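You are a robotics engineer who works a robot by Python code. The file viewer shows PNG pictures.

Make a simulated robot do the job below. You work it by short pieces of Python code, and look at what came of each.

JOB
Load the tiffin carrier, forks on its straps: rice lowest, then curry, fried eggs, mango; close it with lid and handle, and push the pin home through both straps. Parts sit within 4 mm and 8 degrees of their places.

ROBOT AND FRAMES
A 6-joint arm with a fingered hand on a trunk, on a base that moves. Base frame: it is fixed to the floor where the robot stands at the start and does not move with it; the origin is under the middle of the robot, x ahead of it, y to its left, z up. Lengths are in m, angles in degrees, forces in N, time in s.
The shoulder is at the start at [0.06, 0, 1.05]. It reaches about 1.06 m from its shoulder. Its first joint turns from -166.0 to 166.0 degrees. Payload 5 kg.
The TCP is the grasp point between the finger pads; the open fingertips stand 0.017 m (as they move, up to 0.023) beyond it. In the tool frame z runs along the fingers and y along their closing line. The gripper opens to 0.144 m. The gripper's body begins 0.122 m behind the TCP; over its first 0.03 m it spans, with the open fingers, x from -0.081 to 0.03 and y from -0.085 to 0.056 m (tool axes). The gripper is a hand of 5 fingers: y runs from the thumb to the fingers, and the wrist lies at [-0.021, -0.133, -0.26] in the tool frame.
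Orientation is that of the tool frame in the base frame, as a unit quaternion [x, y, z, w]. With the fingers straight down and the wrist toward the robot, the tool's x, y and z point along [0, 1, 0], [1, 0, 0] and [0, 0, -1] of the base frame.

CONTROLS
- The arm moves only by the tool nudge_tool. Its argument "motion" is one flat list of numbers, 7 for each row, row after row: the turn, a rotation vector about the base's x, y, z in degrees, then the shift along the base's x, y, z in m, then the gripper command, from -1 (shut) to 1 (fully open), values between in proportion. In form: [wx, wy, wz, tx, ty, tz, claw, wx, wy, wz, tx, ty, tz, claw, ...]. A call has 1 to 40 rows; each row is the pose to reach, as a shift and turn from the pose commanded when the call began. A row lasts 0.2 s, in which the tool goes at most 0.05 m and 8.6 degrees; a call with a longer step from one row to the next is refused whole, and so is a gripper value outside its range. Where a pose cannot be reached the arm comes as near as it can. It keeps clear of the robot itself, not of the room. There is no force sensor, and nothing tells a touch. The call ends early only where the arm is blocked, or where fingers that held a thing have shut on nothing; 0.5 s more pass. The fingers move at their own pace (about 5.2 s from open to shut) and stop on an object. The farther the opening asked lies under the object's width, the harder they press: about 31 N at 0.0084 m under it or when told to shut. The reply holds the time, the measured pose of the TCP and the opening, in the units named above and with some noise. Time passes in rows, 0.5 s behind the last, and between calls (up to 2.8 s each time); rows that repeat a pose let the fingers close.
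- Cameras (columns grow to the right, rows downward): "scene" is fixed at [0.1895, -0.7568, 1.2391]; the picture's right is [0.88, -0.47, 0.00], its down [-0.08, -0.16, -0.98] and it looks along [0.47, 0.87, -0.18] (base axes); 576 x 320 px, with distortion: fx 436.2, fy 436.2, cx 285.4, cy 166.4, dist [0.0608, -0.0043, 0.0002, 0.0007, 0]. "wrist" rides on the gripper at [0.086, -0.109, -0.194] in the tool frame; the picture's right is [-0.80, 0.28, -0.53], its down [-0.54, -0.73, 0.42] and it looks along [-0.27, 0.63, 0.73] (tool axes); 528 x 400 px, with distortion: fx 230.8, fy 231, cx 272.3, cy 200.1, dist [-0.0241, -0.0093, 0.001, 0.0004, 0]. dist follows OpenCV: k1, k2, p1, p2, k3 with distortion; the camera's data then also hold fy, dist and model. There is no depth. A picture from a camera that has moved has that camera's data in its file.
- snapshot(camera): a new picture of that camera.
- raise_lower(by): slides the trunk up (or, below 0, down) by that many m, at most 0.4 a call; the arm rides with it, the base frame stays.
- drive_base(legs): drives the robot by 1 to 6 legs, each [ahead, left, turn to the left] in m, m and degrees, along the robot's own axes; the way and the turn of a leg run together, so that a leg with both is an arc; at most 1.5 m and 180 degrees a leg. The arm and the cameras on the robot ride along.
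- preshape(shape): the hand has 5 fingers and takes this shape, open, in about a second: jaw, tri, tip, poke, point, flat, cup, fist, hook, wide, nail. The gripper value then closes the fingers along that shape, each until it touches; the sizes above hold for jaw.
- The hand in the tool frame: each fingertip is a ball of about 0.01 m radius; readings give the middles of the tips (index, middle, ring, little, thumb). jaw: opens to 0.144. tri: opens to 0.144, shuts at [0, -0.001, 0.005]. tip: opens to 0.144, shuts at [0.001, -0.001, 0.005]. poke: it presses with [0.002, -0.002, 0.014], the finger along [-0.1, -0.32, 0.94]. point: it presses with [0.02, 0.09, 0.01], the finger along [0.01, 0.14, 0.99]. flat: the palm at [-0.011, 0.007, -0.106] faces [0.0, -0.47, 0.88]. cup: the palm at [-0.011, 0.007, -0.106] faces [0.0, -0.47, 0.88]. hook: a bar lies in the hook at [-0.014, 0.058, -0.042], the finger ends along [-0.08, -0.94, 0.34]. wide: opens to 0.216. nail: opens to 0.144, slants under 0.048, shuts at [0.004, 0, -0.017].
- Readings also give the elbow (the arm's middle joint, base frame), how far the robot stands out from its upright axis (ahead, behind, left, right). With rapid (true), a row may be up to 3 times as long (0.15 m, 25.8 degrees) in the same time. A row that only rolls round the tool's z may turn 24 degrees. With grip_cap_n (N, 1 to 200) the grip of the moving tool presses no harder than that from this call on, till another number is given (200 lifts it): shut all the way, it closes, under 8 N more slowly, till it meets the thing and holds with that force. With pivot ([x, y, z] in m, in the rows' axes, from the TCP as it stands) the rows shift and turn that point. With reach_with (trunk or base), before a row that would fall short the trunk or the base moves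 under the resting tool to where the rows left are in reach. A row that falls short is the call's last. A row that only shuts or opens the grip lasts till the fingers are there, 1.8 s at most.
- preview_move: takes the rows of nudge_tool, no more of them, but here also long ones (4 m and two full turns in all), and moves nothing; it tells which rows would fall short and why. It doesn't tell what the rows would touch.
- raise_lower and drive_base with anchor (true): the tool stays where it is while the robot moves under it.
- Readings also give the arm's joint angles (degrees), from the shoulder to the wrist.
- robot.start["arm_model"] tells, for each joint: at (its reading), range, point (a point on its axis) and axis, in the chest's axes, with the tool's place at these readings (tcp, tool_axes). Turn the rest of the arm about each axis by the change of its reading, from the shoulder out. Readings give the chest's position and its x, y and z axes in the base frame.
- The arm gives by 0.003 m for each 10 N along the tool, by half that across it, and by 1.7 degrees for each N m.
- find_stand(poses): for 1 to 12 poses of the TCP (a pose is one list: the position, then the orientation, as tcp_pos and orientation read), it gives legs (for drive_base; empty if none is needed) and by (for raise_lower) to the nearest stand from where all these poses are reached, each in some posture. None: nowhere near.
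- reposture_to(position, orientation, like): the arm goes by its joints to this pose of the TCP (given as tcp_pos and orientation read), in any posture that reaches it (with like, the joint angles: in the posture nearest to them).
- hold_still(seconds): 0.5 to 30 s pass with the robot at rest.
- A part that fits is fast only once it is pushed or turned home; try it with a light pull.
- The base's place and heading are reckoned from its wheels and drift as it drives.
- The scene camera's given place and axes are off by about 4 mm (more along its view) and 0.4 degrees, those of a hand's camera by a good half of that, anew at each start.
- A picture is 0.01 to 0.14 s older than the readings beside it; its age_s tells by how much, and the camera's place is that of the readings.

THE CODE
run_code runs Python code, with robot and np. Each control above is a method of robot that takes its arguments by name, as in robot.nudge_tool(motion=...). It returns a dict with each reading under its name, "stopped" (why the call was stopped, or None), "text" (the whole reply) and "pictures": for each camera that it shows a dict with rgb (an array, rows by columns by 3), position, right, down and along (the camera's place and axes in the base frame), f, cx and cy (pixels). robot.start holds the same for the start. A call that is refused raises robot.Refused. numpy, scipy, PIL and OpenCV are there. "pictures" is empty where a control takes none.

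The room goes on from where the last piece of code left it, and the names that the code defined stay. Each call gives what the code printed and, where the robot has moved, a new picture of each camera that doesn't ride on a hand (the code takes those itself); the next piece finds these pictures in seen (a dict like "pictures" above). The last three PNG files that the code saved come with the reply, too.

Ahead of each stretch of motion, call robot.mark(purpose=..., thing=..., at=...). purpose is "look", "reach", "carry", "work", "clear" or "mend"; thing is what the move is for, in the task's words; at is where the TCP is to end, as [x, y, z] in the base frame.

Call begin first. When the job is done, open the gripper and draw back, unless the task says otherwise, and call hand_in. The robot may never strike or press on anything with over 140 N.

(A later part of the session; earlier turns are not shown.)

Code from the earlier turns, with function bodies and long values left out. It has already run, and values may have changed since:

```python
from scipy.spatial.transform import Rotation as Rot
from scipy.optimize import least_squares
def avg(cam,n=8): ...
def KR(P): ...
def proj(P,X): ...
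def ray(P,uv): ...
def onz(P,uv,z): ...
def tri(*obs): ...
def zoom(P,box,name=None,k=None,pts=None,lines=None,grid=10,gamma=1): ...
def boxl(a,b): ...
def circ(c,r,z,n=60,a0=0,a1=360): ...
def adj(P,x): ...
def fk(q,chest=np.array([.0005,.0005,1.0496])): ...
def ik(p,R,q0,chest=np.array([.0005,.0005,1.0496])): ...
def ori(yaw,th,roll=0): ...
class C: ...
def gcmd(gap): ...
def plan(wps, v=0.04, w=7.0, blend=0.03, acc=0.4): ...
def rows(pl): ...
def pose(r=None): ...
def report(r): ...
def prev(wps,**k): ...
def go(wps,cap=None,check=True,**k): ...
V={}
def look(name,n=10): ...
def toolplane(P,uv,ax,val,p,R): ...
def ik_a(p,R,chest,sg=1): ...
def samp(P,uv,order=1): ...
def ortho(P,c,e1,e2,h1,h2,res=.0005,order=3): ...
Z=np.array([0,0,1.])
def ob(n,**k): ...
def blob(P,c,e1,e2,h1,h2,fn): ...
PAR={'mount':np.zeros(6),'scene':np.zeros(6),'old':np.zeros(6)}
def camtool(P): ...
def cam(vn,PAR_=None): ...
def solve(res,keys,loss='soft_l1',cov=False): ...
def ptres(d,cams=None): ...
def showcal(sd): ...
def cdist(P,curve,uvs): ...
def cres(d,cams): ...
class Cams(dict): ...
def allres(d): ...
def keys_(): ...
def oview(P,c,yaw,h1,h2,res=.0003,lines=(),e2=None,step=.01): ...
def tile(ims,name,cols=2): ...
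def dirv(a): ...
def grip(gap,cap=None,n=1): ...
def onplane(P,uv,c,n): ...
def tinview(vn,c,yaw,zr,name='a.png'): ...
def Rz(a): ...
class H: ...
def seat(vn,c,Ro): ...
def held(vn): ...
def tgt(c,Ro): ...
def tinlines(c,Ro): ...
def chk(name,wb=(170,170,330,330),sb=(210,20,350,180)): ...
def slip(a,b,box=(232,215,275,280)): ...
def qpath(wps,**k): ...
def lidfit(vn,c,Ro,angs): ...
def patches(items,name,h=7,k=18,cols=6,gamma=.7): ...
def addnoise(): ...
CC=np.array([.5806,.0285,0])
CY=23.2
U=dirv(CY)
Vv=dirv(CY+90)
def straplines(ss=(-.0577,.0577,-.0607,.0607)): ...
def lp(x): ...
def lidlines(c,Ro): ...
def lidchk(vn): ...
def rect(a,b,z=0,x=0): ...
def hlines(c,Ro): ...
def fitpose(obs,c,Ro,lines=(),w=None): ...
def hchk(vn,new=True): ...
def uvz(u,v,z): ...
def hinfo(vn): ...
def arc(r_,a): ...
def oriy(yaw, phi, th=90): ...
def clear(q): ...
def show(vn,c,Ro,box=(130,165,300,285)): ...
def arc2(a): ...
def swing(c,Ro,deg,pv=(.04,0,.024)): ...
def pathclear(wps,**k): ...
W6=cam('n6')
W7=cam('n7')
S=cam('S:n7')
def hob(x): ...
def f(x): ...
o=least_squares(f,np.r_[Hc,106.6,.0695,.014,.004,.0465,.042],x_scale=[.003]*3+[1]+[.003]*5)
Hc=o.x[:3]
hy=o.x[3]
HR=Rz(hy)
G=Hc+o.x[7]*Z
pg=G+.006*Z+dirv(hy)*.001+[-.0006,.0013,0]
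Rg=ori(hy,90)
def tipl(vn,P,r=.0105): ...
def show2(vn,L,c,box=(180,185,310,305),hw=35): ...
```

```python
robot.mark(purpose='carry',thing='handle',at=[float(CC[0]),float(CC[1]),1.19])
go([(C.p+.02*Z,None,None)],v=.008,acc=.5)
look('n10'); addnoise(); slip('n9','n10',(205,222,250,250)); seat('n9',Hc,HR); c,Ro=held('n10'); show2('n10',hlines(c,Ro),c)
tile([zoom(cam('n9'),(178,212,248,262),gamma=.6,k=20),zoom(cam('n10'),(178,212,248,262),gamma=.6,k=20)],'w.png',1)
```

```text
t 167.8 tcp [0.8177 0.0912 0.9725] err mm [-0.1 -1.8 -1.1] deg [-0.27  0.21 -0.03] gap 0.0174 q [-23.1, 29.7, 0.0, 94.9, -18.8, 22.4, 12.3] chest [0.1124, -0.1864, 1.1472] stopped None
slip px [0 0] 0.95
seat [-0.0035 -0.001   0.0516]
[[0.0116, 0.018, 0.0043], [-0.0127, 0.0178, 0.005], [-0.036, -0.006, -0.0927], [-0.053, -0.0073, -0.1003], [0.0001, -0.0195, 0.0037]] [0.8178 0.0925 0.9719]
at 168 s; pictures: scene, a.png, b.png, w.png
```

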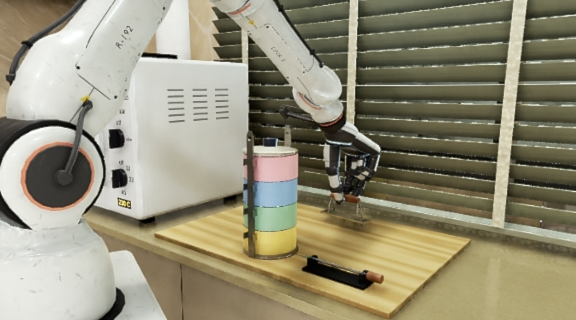

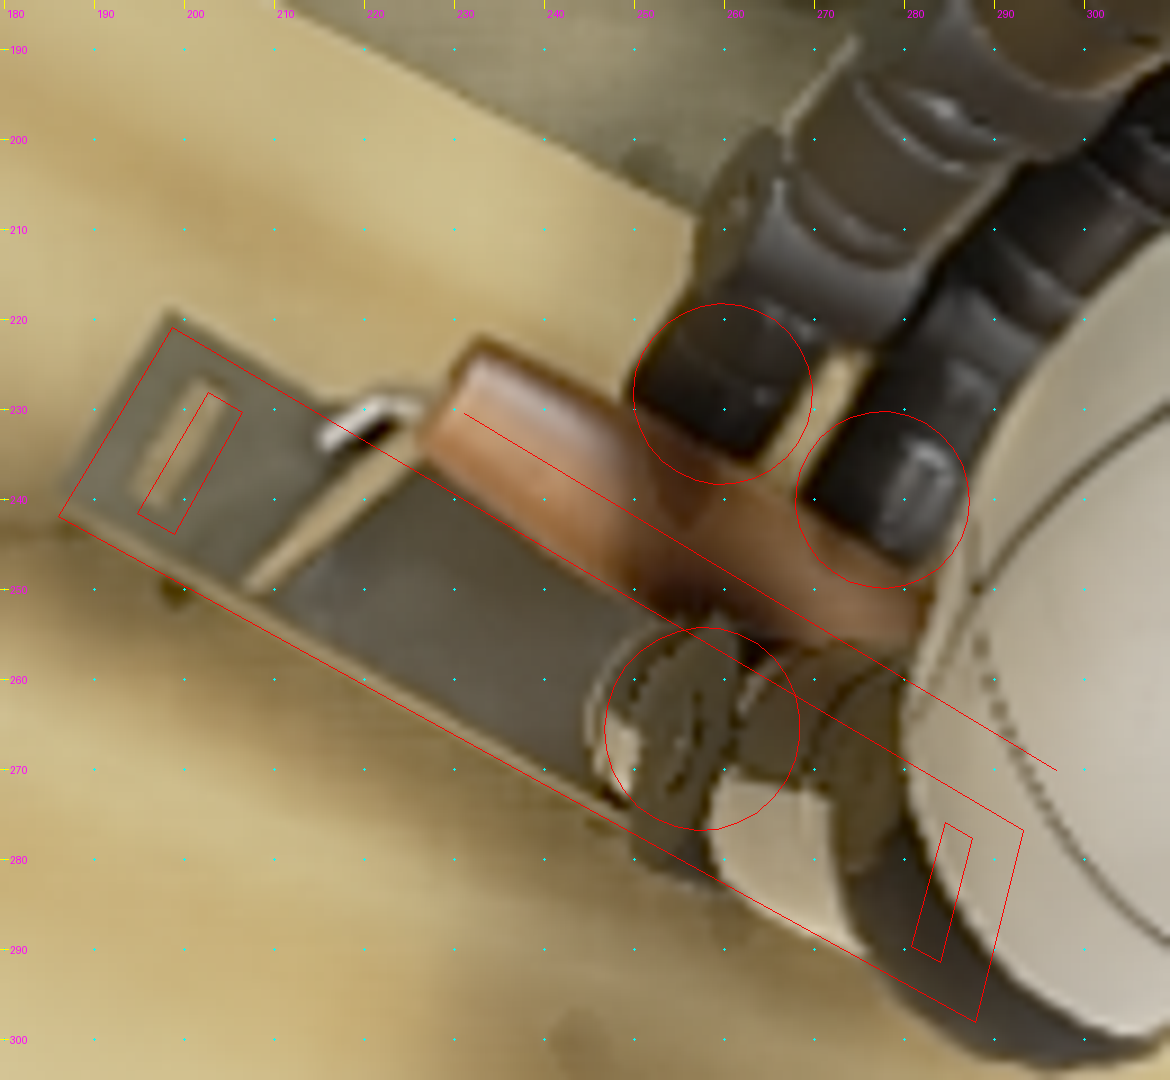

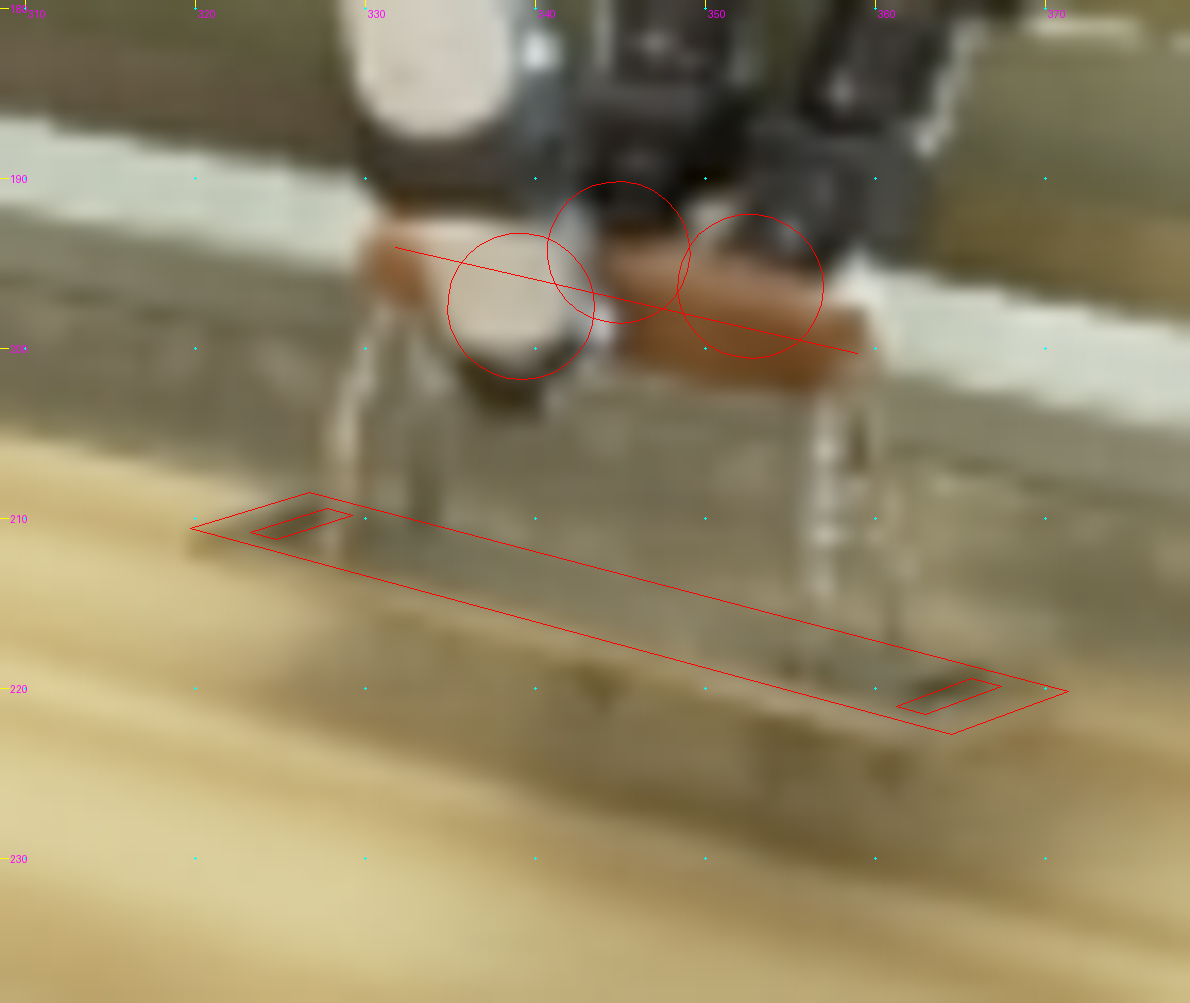

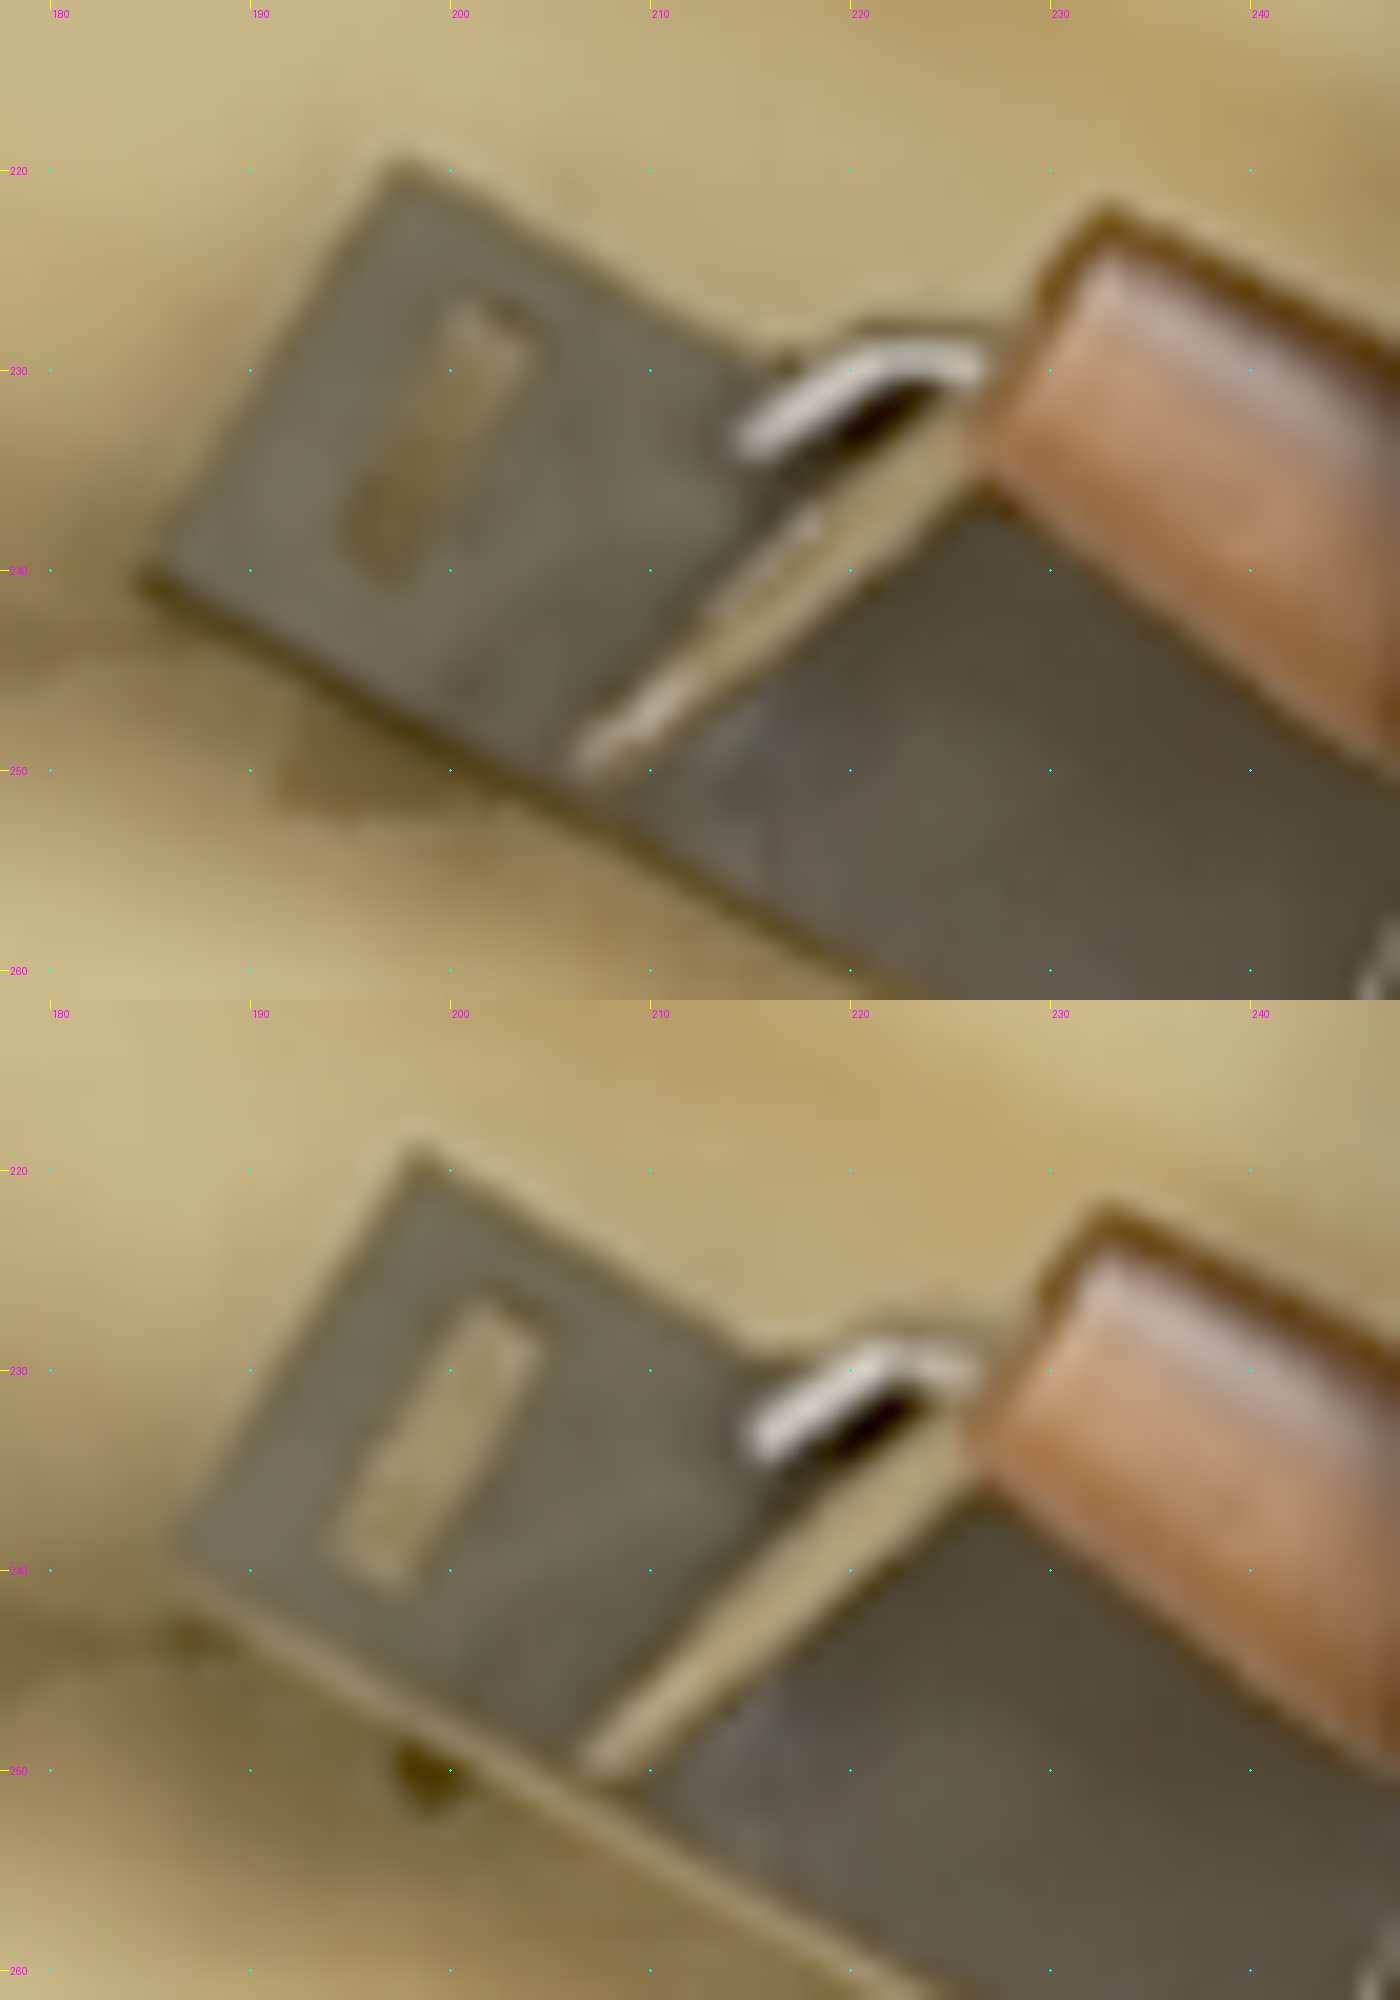

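```python
W=cam('n10')
def f(x):
    c_=np.r_[x[:2],c[2]]; R_=Rz(x[2])@Ro
    r=[proj(W,R_@np.array(X)+c_)-uv for X,uv in [((.0592,0,0),(199.3,233.8)),((.0695,-.014,0),(198.3,218.6)),((.0695,.014,0),(185.7,239.2)),((.041,0,.0463),(229.8,228))]]
    r.append(cdist(W,np.linspace((-.07,.014,0),(.07,.014,0),40)@R_.T+c_,[(200,246.9),(220,257.8),(240,268.8)]))
    return np.concatenate(r)
o=least_squares(f,np.r_[c[:2],0],x_scale=[.003,.003,1]); print(o.x,o.fun.round(1),c)
seat('n10',np.r_[o.x[:2],c[2]],Rz(o.x[2])@Ro); print(Rot.from_matrix(H.R@np.diag([1,-1,-1])).as_rotvec(degrees=True))
pt,Rt=tgt(CC+1.172*Z,Rz(CY)); pt=pt+[-.0005,.0012,0]; print(pt,Rot.from_matrix(Rt@ori(CY,90).T).as_rotvec(degrees=True))
wps=[(uvz(.2,-.025,1.2),ori(62,90),None),(uvz(.1,-.01,1.255),ori(38,90),None),(pt+.015*Z,Rt,None),(pt,None,None)]
qpath(wps,v=.03,w=6,blend=.02); pathclear(wps,v=.03,w=6,blend=.02)
print(np.array([np.r_[(p-CC)@U,p[2]-.056] for p,R,g in plan(wps,v=.03,w=6,blend=.02,acc=.3)]).round(3).tolist())
```

```text
[0.8197 0.0916 0.7928] [ 0.6 -0.6 -0.7 -0.2 -0.5  0.1  1.1 -0.1 -0.4 -0.3 -0.1] [0.8175 0.0886 0.9203]
seat [-0.0012  0.0019  0.0516]
[-0.3528  0.2151 -0.728 ]
[0.5808 0.0317 1.2236] [ 0.2395  0.3367 -0.728 ]
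[[-24.  28.   0.  95. -23.  24.  18.]
 [-28.  22.   0.  93. -41.  41.  38.]
 [-31.  19.  -0.  85. -51.  64.  46.]
 [-35.  18.  -0.  78. -62.  87.  51.]
 [-40.  13.  -0.  79. -72. 108.  57.]
 [-43.   5.   0.  89. -76. 120.  66.]] [-44.   4.   0.  93. -75. 120.  71.] max step [2. 3. 0. 4. 7. 8. 8.]
18 min clear [0.068 0.251 0.139] maxerr 1.1614768782228347e-06 qend [-44.   4.   0.  93. -75. 120.  71.]
[[0.242, 0.927], [0.238, 0.944], [0.233, 0.97], [0.228, 1.0], [0.222, 1.029], [0.216, 1.058], [0.211, 1.088], [0.205, 1.117], [0.196, 1.143], [0.173, 1.159], [0.148, 1.172], [0.123, 1.186], [0.098, 1.197], [0.069, 1.194], [0.039, 1.189], [0.014, 1.184], [0.003, 1.175], [0.001, 1.168]]
at 168 s; pictures: none, as the robot has not moved
```

```python
go(wps,v=.03,w=6,blend=.02,acc=.3)
hchk('n11'); slip('n10','n11',(205,222,250,250))
```

```text
t 171.9 tcp [0.5796 0.0303 1.2223] err mm [-1.2 -1.4 -1.3] deg [-0.31  0.   -0.21] gap 0.0174 q [-44.5, 4.0, 0.0, 93.4, -74.9, 120.1, 71.2] chest [0.1125, -0.186, 1.1478] stopped None
u,v,z -0.001 0.0008 1.1701
[[0.012, 0.0168, 0.0051], [-0.0127, 0.0178, 0.005], [-0.036, -0.006, -0.0927], [-0.053, -0.0073, -0.1003], [0.0001, -0.0195, 0.0037]]
slip px [-8 -2] 0.13
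at 172 s; pictures: scene, a.png, b.png
```

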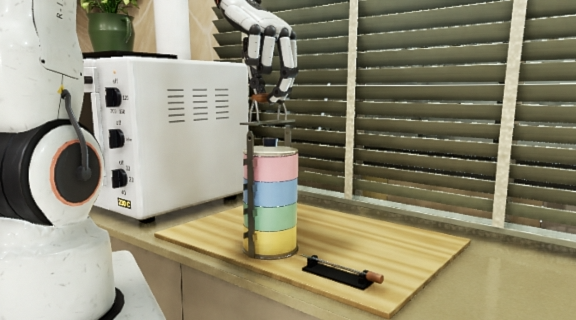

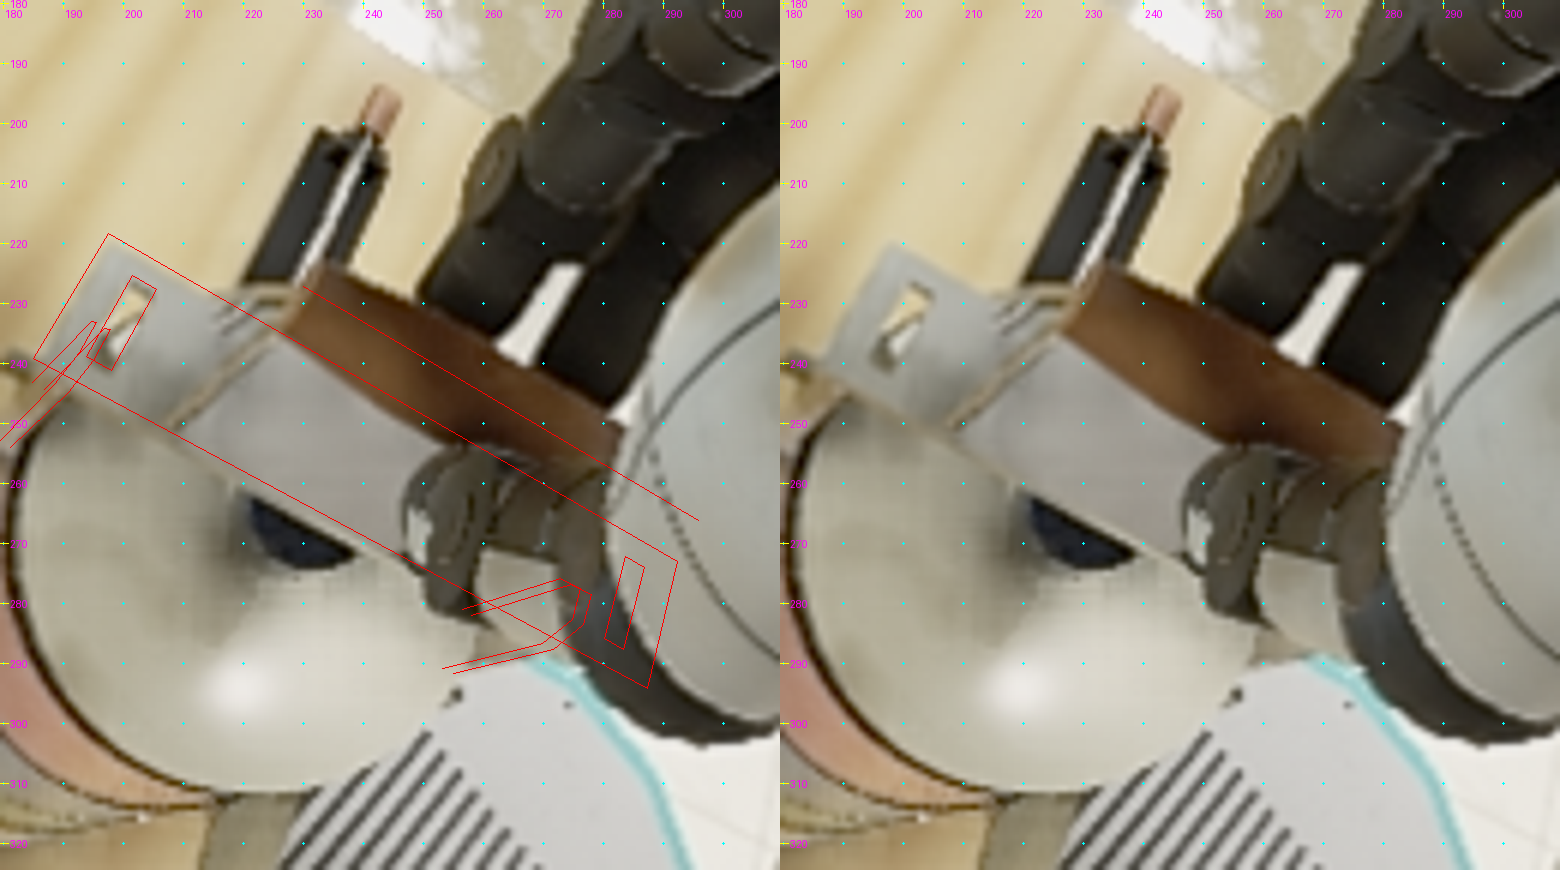

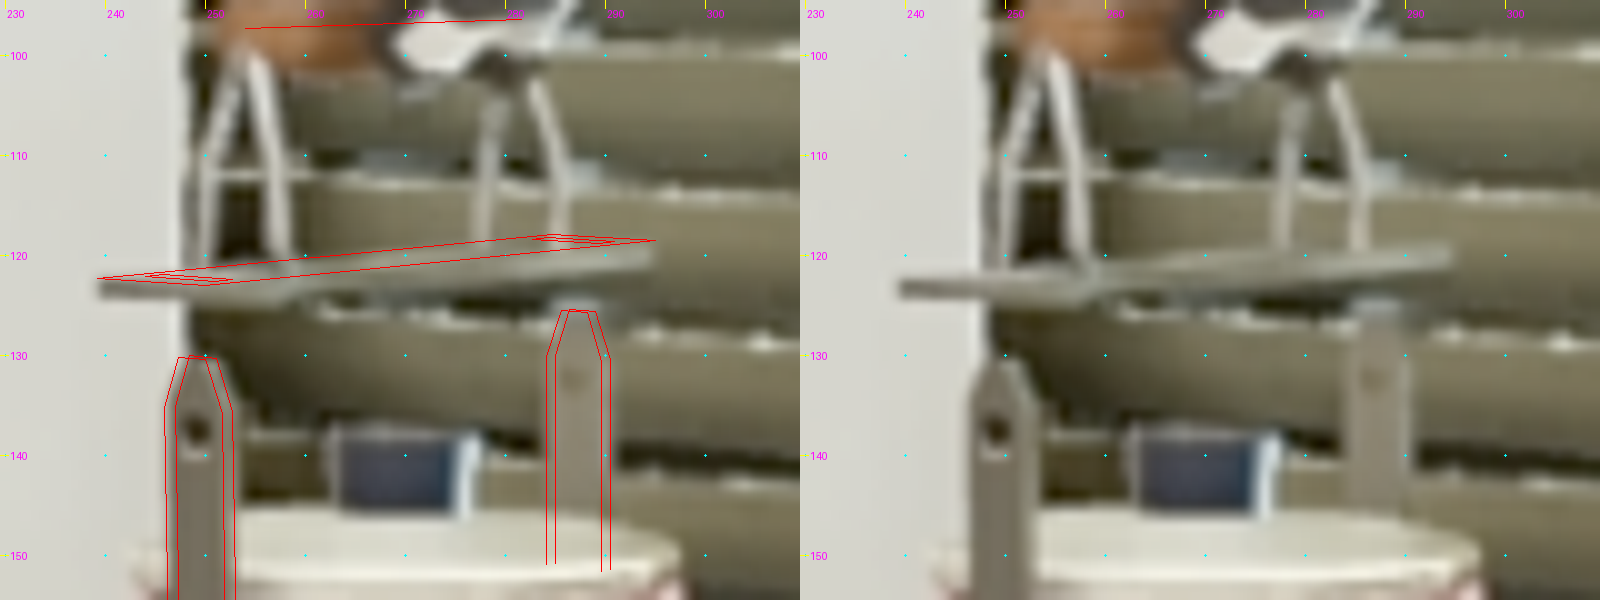

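```python
c,Ro=held('n11'); W=cam('n11')
L=hlines(c,Ro)+straplines()+[np.array([CC+r_*dirv(a)+z_*Z for a in range(0,361,5)]) for r_,z_ in((.054,1.111),(.015,1.133))]
tile([zoom(W,(170,210,220,260),gamma=1,k=16,lines=L),zoom(W,(170,210,220,260),gamma=1,k=16)],'a.png')
zoom(W,(160,210,290,330),'b.png',gamma=.8,k=10,lines=L)
print({k:np.round(v,4) for k,v in PAR.items() if not k.startswith('n_')})
```

```text
{'mount': array([ 0.0022, -0.0065,  0.0051, -0.0019,  0.    ,  0.0006]), 'scene': array([-0.0083,  0.0062, -0.0039, -0.0011, -0.003 ,  0.0038]), 'old': array([ 0.0001,  0.    , -0.0022,  0.0025, -0.0013,  0.0003]), 'holeN': array([0.526 , 0.0053, 1.1413]), 'holeF': array([0.6346, 0.052 , 1.1411]), 'topN': array([0.5264, 0.0057, 1.1551]), 'topF': array([0.6355, 0.0521, 1.1545]), 'boardNR': array([ 0.6241, -0.2897,  0.8964]), 'boardFR': array([ 1.0078, -0.1268,  0.8963]), 'pintip': array([ 0.5939, -0.0723,  0.9176]), 'knobtop': array([ 0.9206, -0.0962,  0.9288]), 'yolk': array([ 0.7384, -0.1284,  0.935 ]), 'restNL': array([ 0.5826, -0.0975,  0.9013]), 'restNR': array([ 0.6333, -0.2165,  0.902 ]), 'handleNR': array([0.6815, 0.0689, 0.8992]), 'handleFR': array([0.7966, 0.1437, 0.8998]), 'handleNL': array([0.6658, 0.0921, 0.8996]), 'boardNL': array([0.3885, 0.2589, 0.895 ]), 'boardFL': array([0.7733, 0.4231, 0.8955]), 'mango0': array([0.5029, 0.1938, 0.9325]), 'mango1': array([0.5213, 0.1927, 0.9339]), 'mango2': array([0.5394, 0.1916, 0.9343]), 'mango3': array([0.557 , 0.1912, 0.9337]), 'vent00': array([0.4857, 0.3779, 1.1471]), 'vent04': array([0.4852, 0.3778, 1.227 ]), 'vent10': array([0.5584, 0.4073, 1.1474]), 'vent14': array([0.5593, 0.4084, 1.227 ]), 'vent20': array([0.6336, 0.4409, 1.1463]), 'vent24': array([0.6335, 0.4406, 1.2266]), 'yellow': array([0.7027, 0.2424]),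 'pink': array([0.5308, 0.1919]), 'green': array([0.8293, 0.0082]), 'blue': array([ 0.7348, -0.1532]), 'tin': array([0.0562, 0.9519, 0.9023]), 'base': array([0.5803, 0.0279, 0.0587, 0.904 ]), 'lid': array([ 0.9212, -0.0973,  0.0563,  0.9061]), 'handleFL': array([0.7825, 0.1671, 0.8981])}
at 172 s; pictures: a.png, b.png
```

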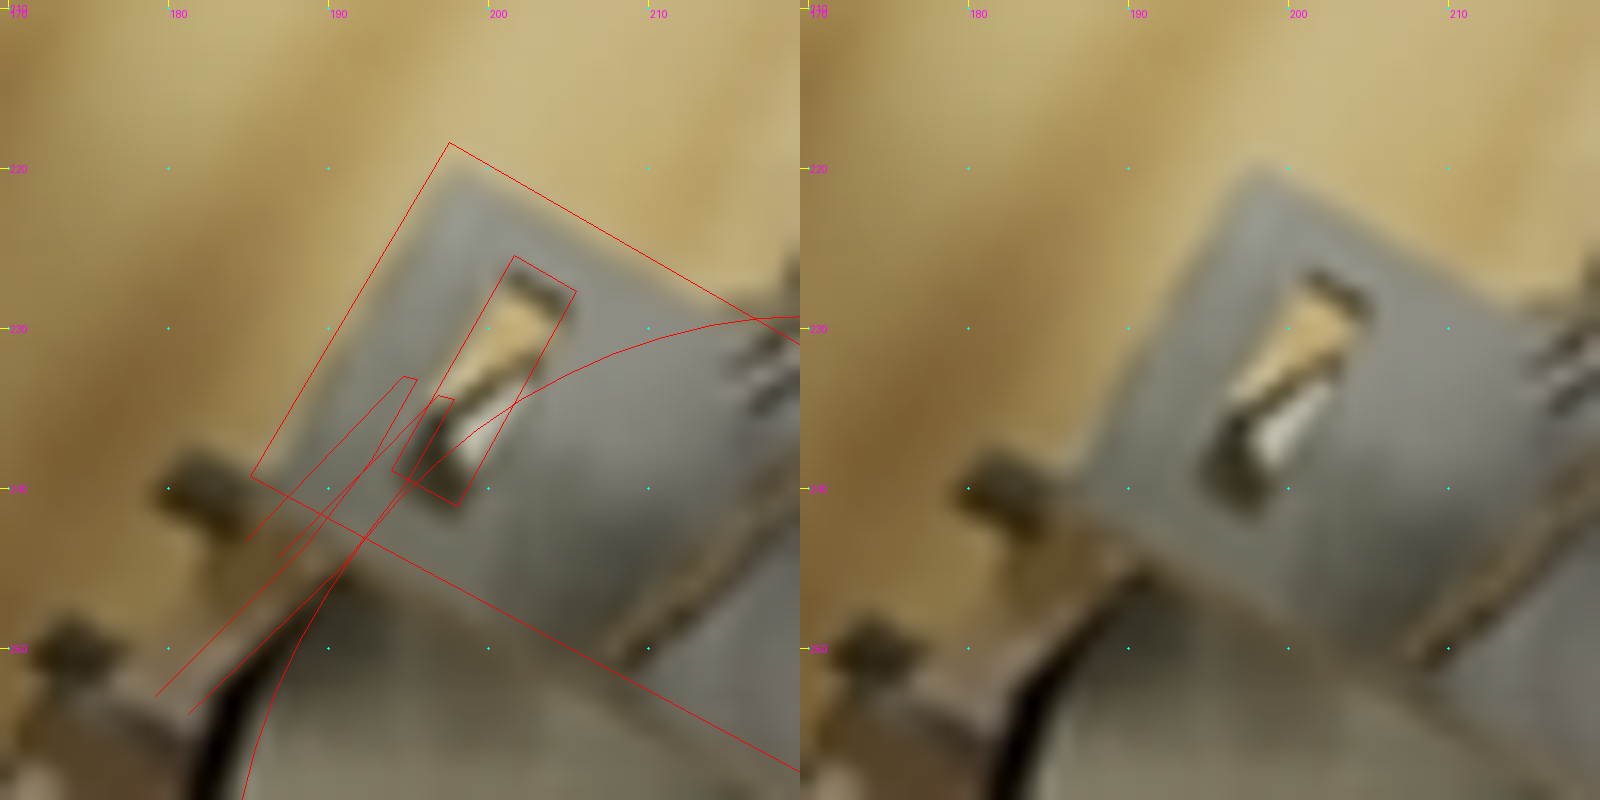

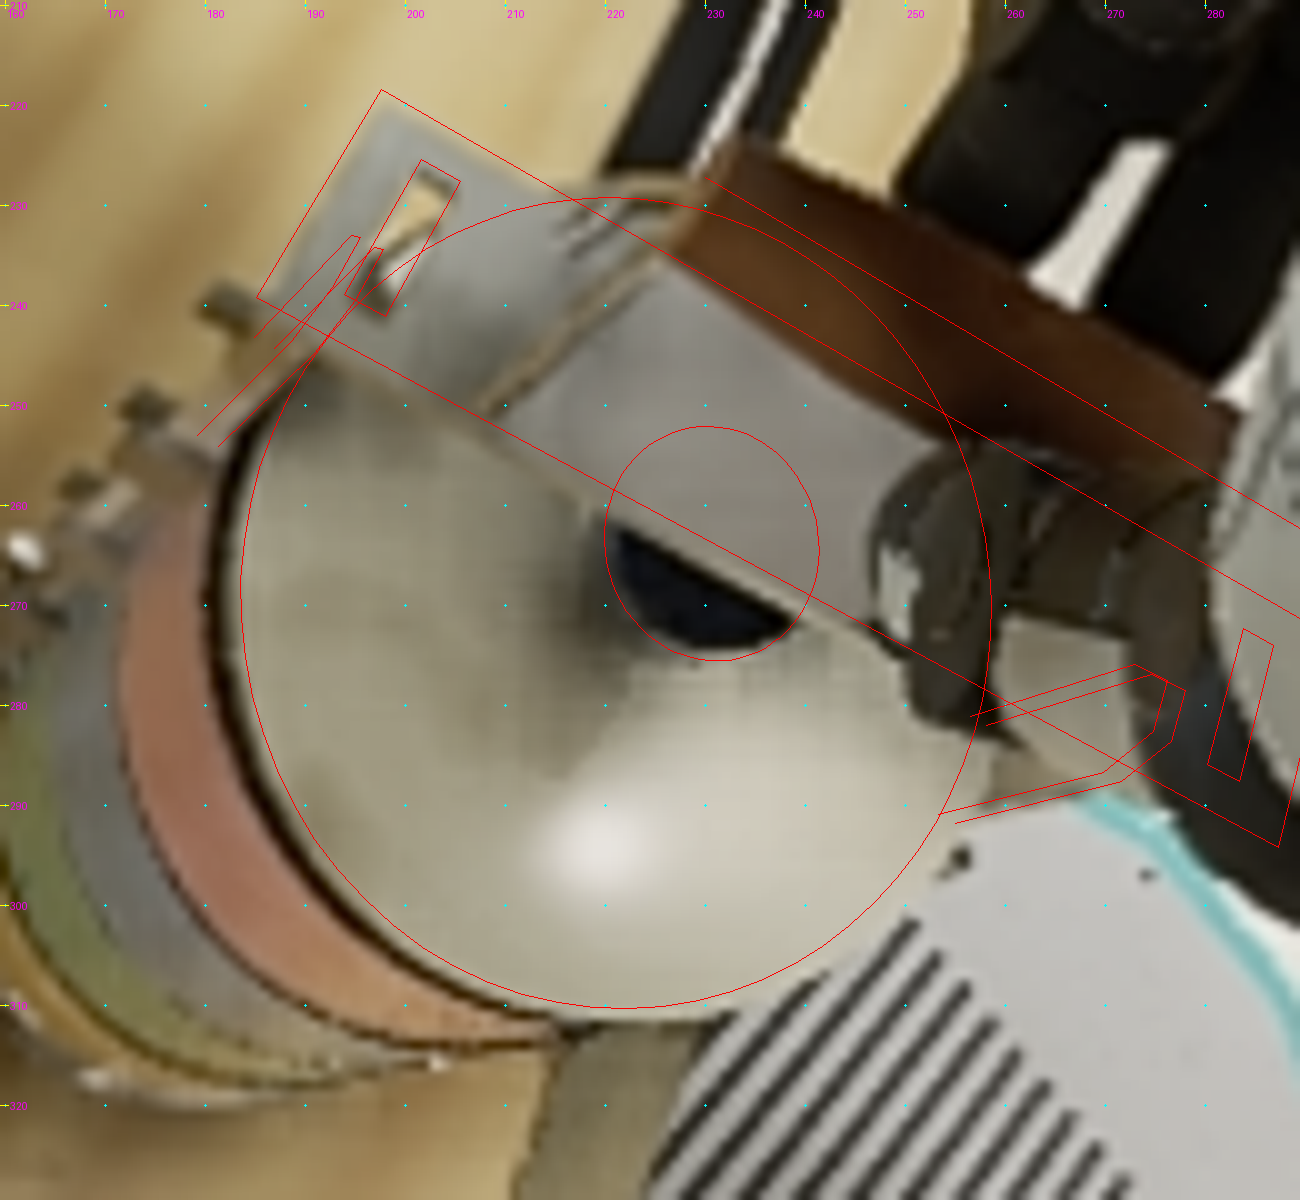

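```python
go([(C.p+.0012*U-.001*Vv-.0095*Z,None,None)],v=.005,acc=.5)
def hz(vn):
    look(vn); addnoise(); c,Ro=held(vn); W=cam(vn); S=cam('S:'+vn); print('u,v,z',round((c-CC)@U,4),round((c-CC)@Vv,4),round(c[2],4)); print(C.last['fingertips'])
    L=hlines(c,Ro)+straplines()+[circ(CC,.0563,1.111)]
    tile([zoom(W,(175,213,225,258),gamma=.9,k=16,lines=L),zoom(W,(175,213,225,258),gamma=.9,k=16),zoom(W,(170,210,290,320),gamma=.8,k=6,lines=L),zoom(W,(170,210,290,320),gamma=.8,k=6)],'a.png')
    tile([zoom(S,(232,105,302,150),gamma=.8,lines=L,k=16),zoom(S,(232,105,302,150),gamma=.8,k=16)],'b.png',1)
hz('n12')
```

```text
t 173.0 tcp [0.5815 0.0281 1.2137] err mm [-0.8 -3.2 -0.4] deg [-0.33  0.11 -0.21] gap 0.0175 q [-44.2, 4.3, 0.0, 94.3, -73.9, 118.4, 72.5] chest [0.1125, -0.1861, 1.1478] stopped None
u,v,z 0.0014 -0.0001 1.1609
[[0.012, 0.0168, 0.0051], [-0.0127, 0.0178, 0.005], [-0.036, -0.006, -0.0927], [-0.053, -0.0073, -0.1003], [0.0001, -0.0195, 0.0037]]
at 173 s; pictures: scene, a.png, b.png
```

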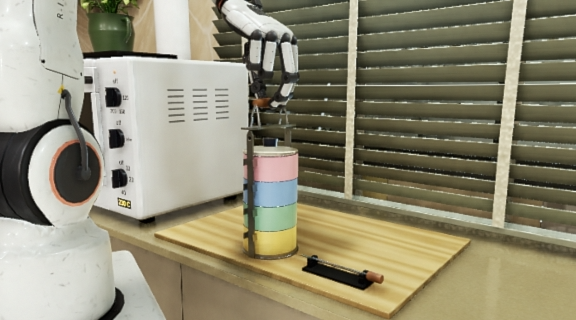

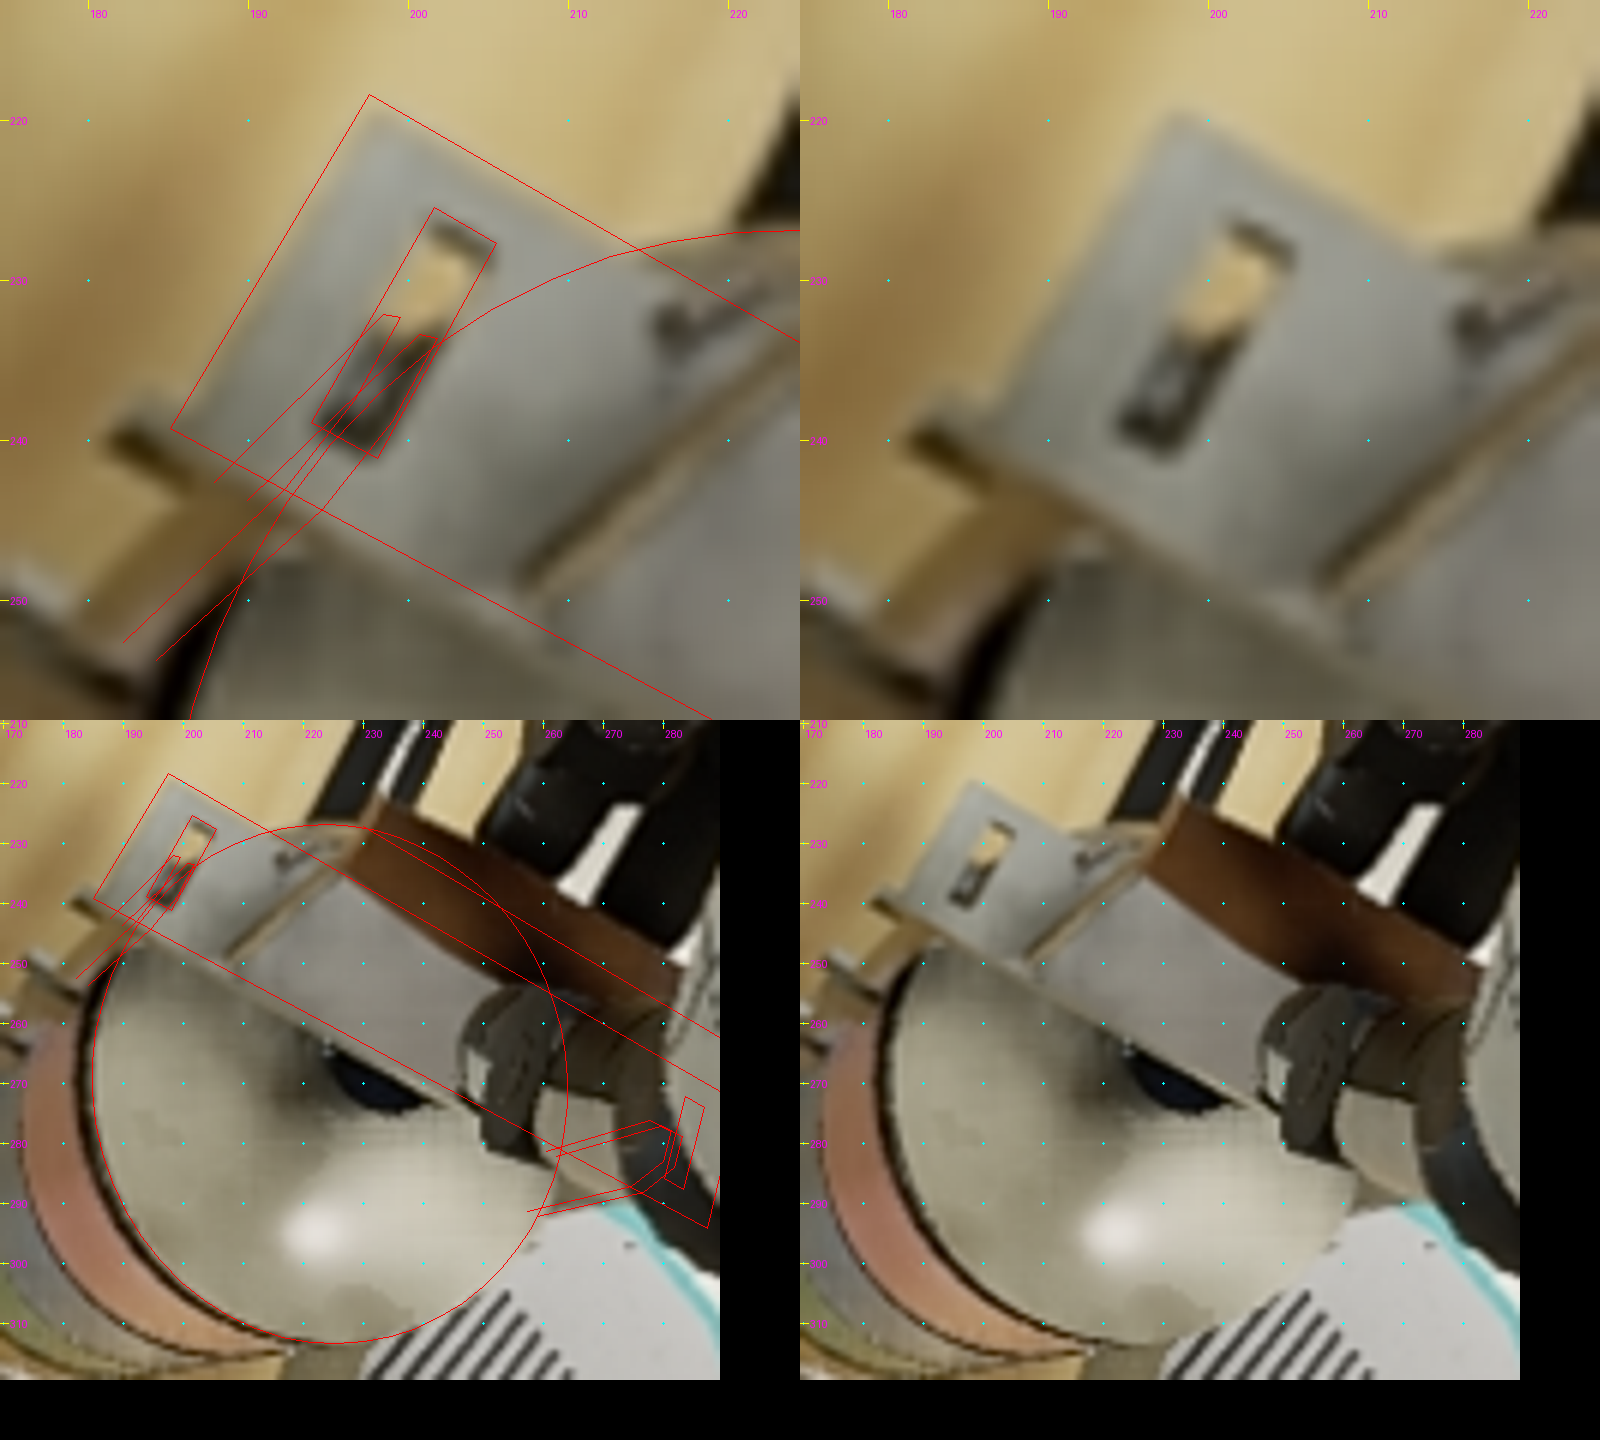

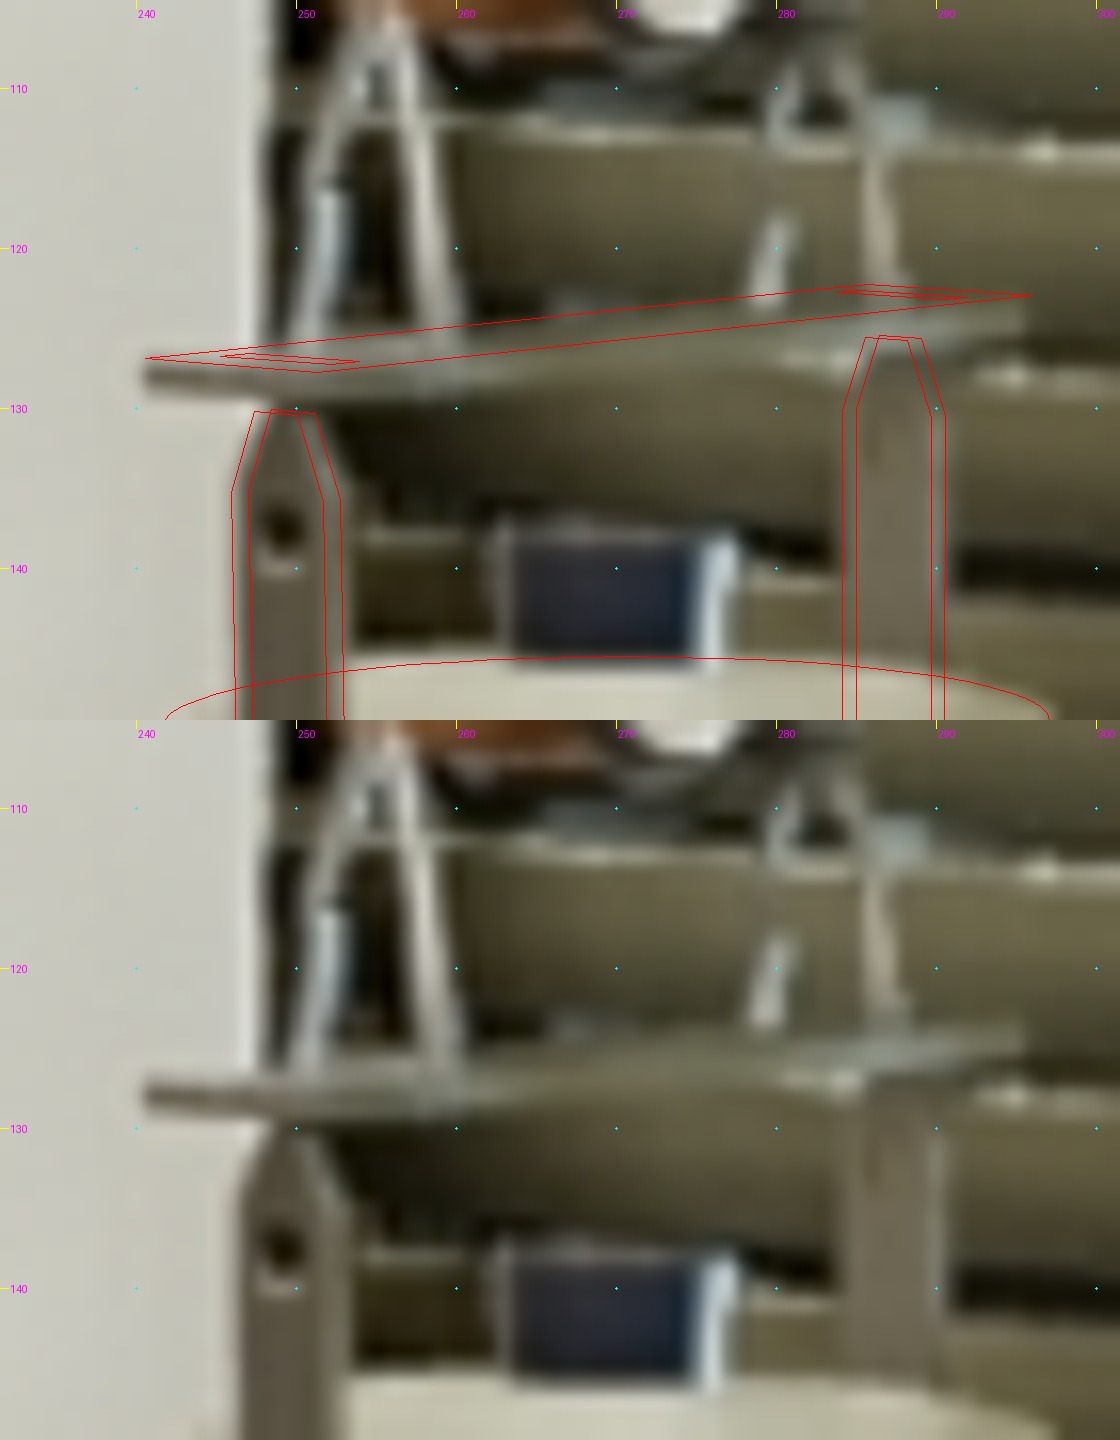

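```python
go([(C.p-.008*Z,None,None)],v=.003,acc=.5)
hz('n13')
```

```text
t 174.3 tcp [0.5834 0.03   1.2059] err mm [ 1.1 -1.3 -0.2] deg [-0.33  0.11 -0.21] gap 0.0175 q [-44.2, 4.4, 0.0, 95.1, -73.1, 117.2, 73.7] chest [0.1125, -0.186, 1.1478] stopped None
u,v,z 0.0021 -0.0014 1.1531
[[0.012, 0.0168, 0.0051], [-0.0127, 0.0178, 0.005], [-0.036, -0.006, -0.0927], [-0.053, -0.0073, -0.1003], [0.0001, -0.0195, 0.0037]]
at 174 s; pictures: scene, a.png, b.png
```

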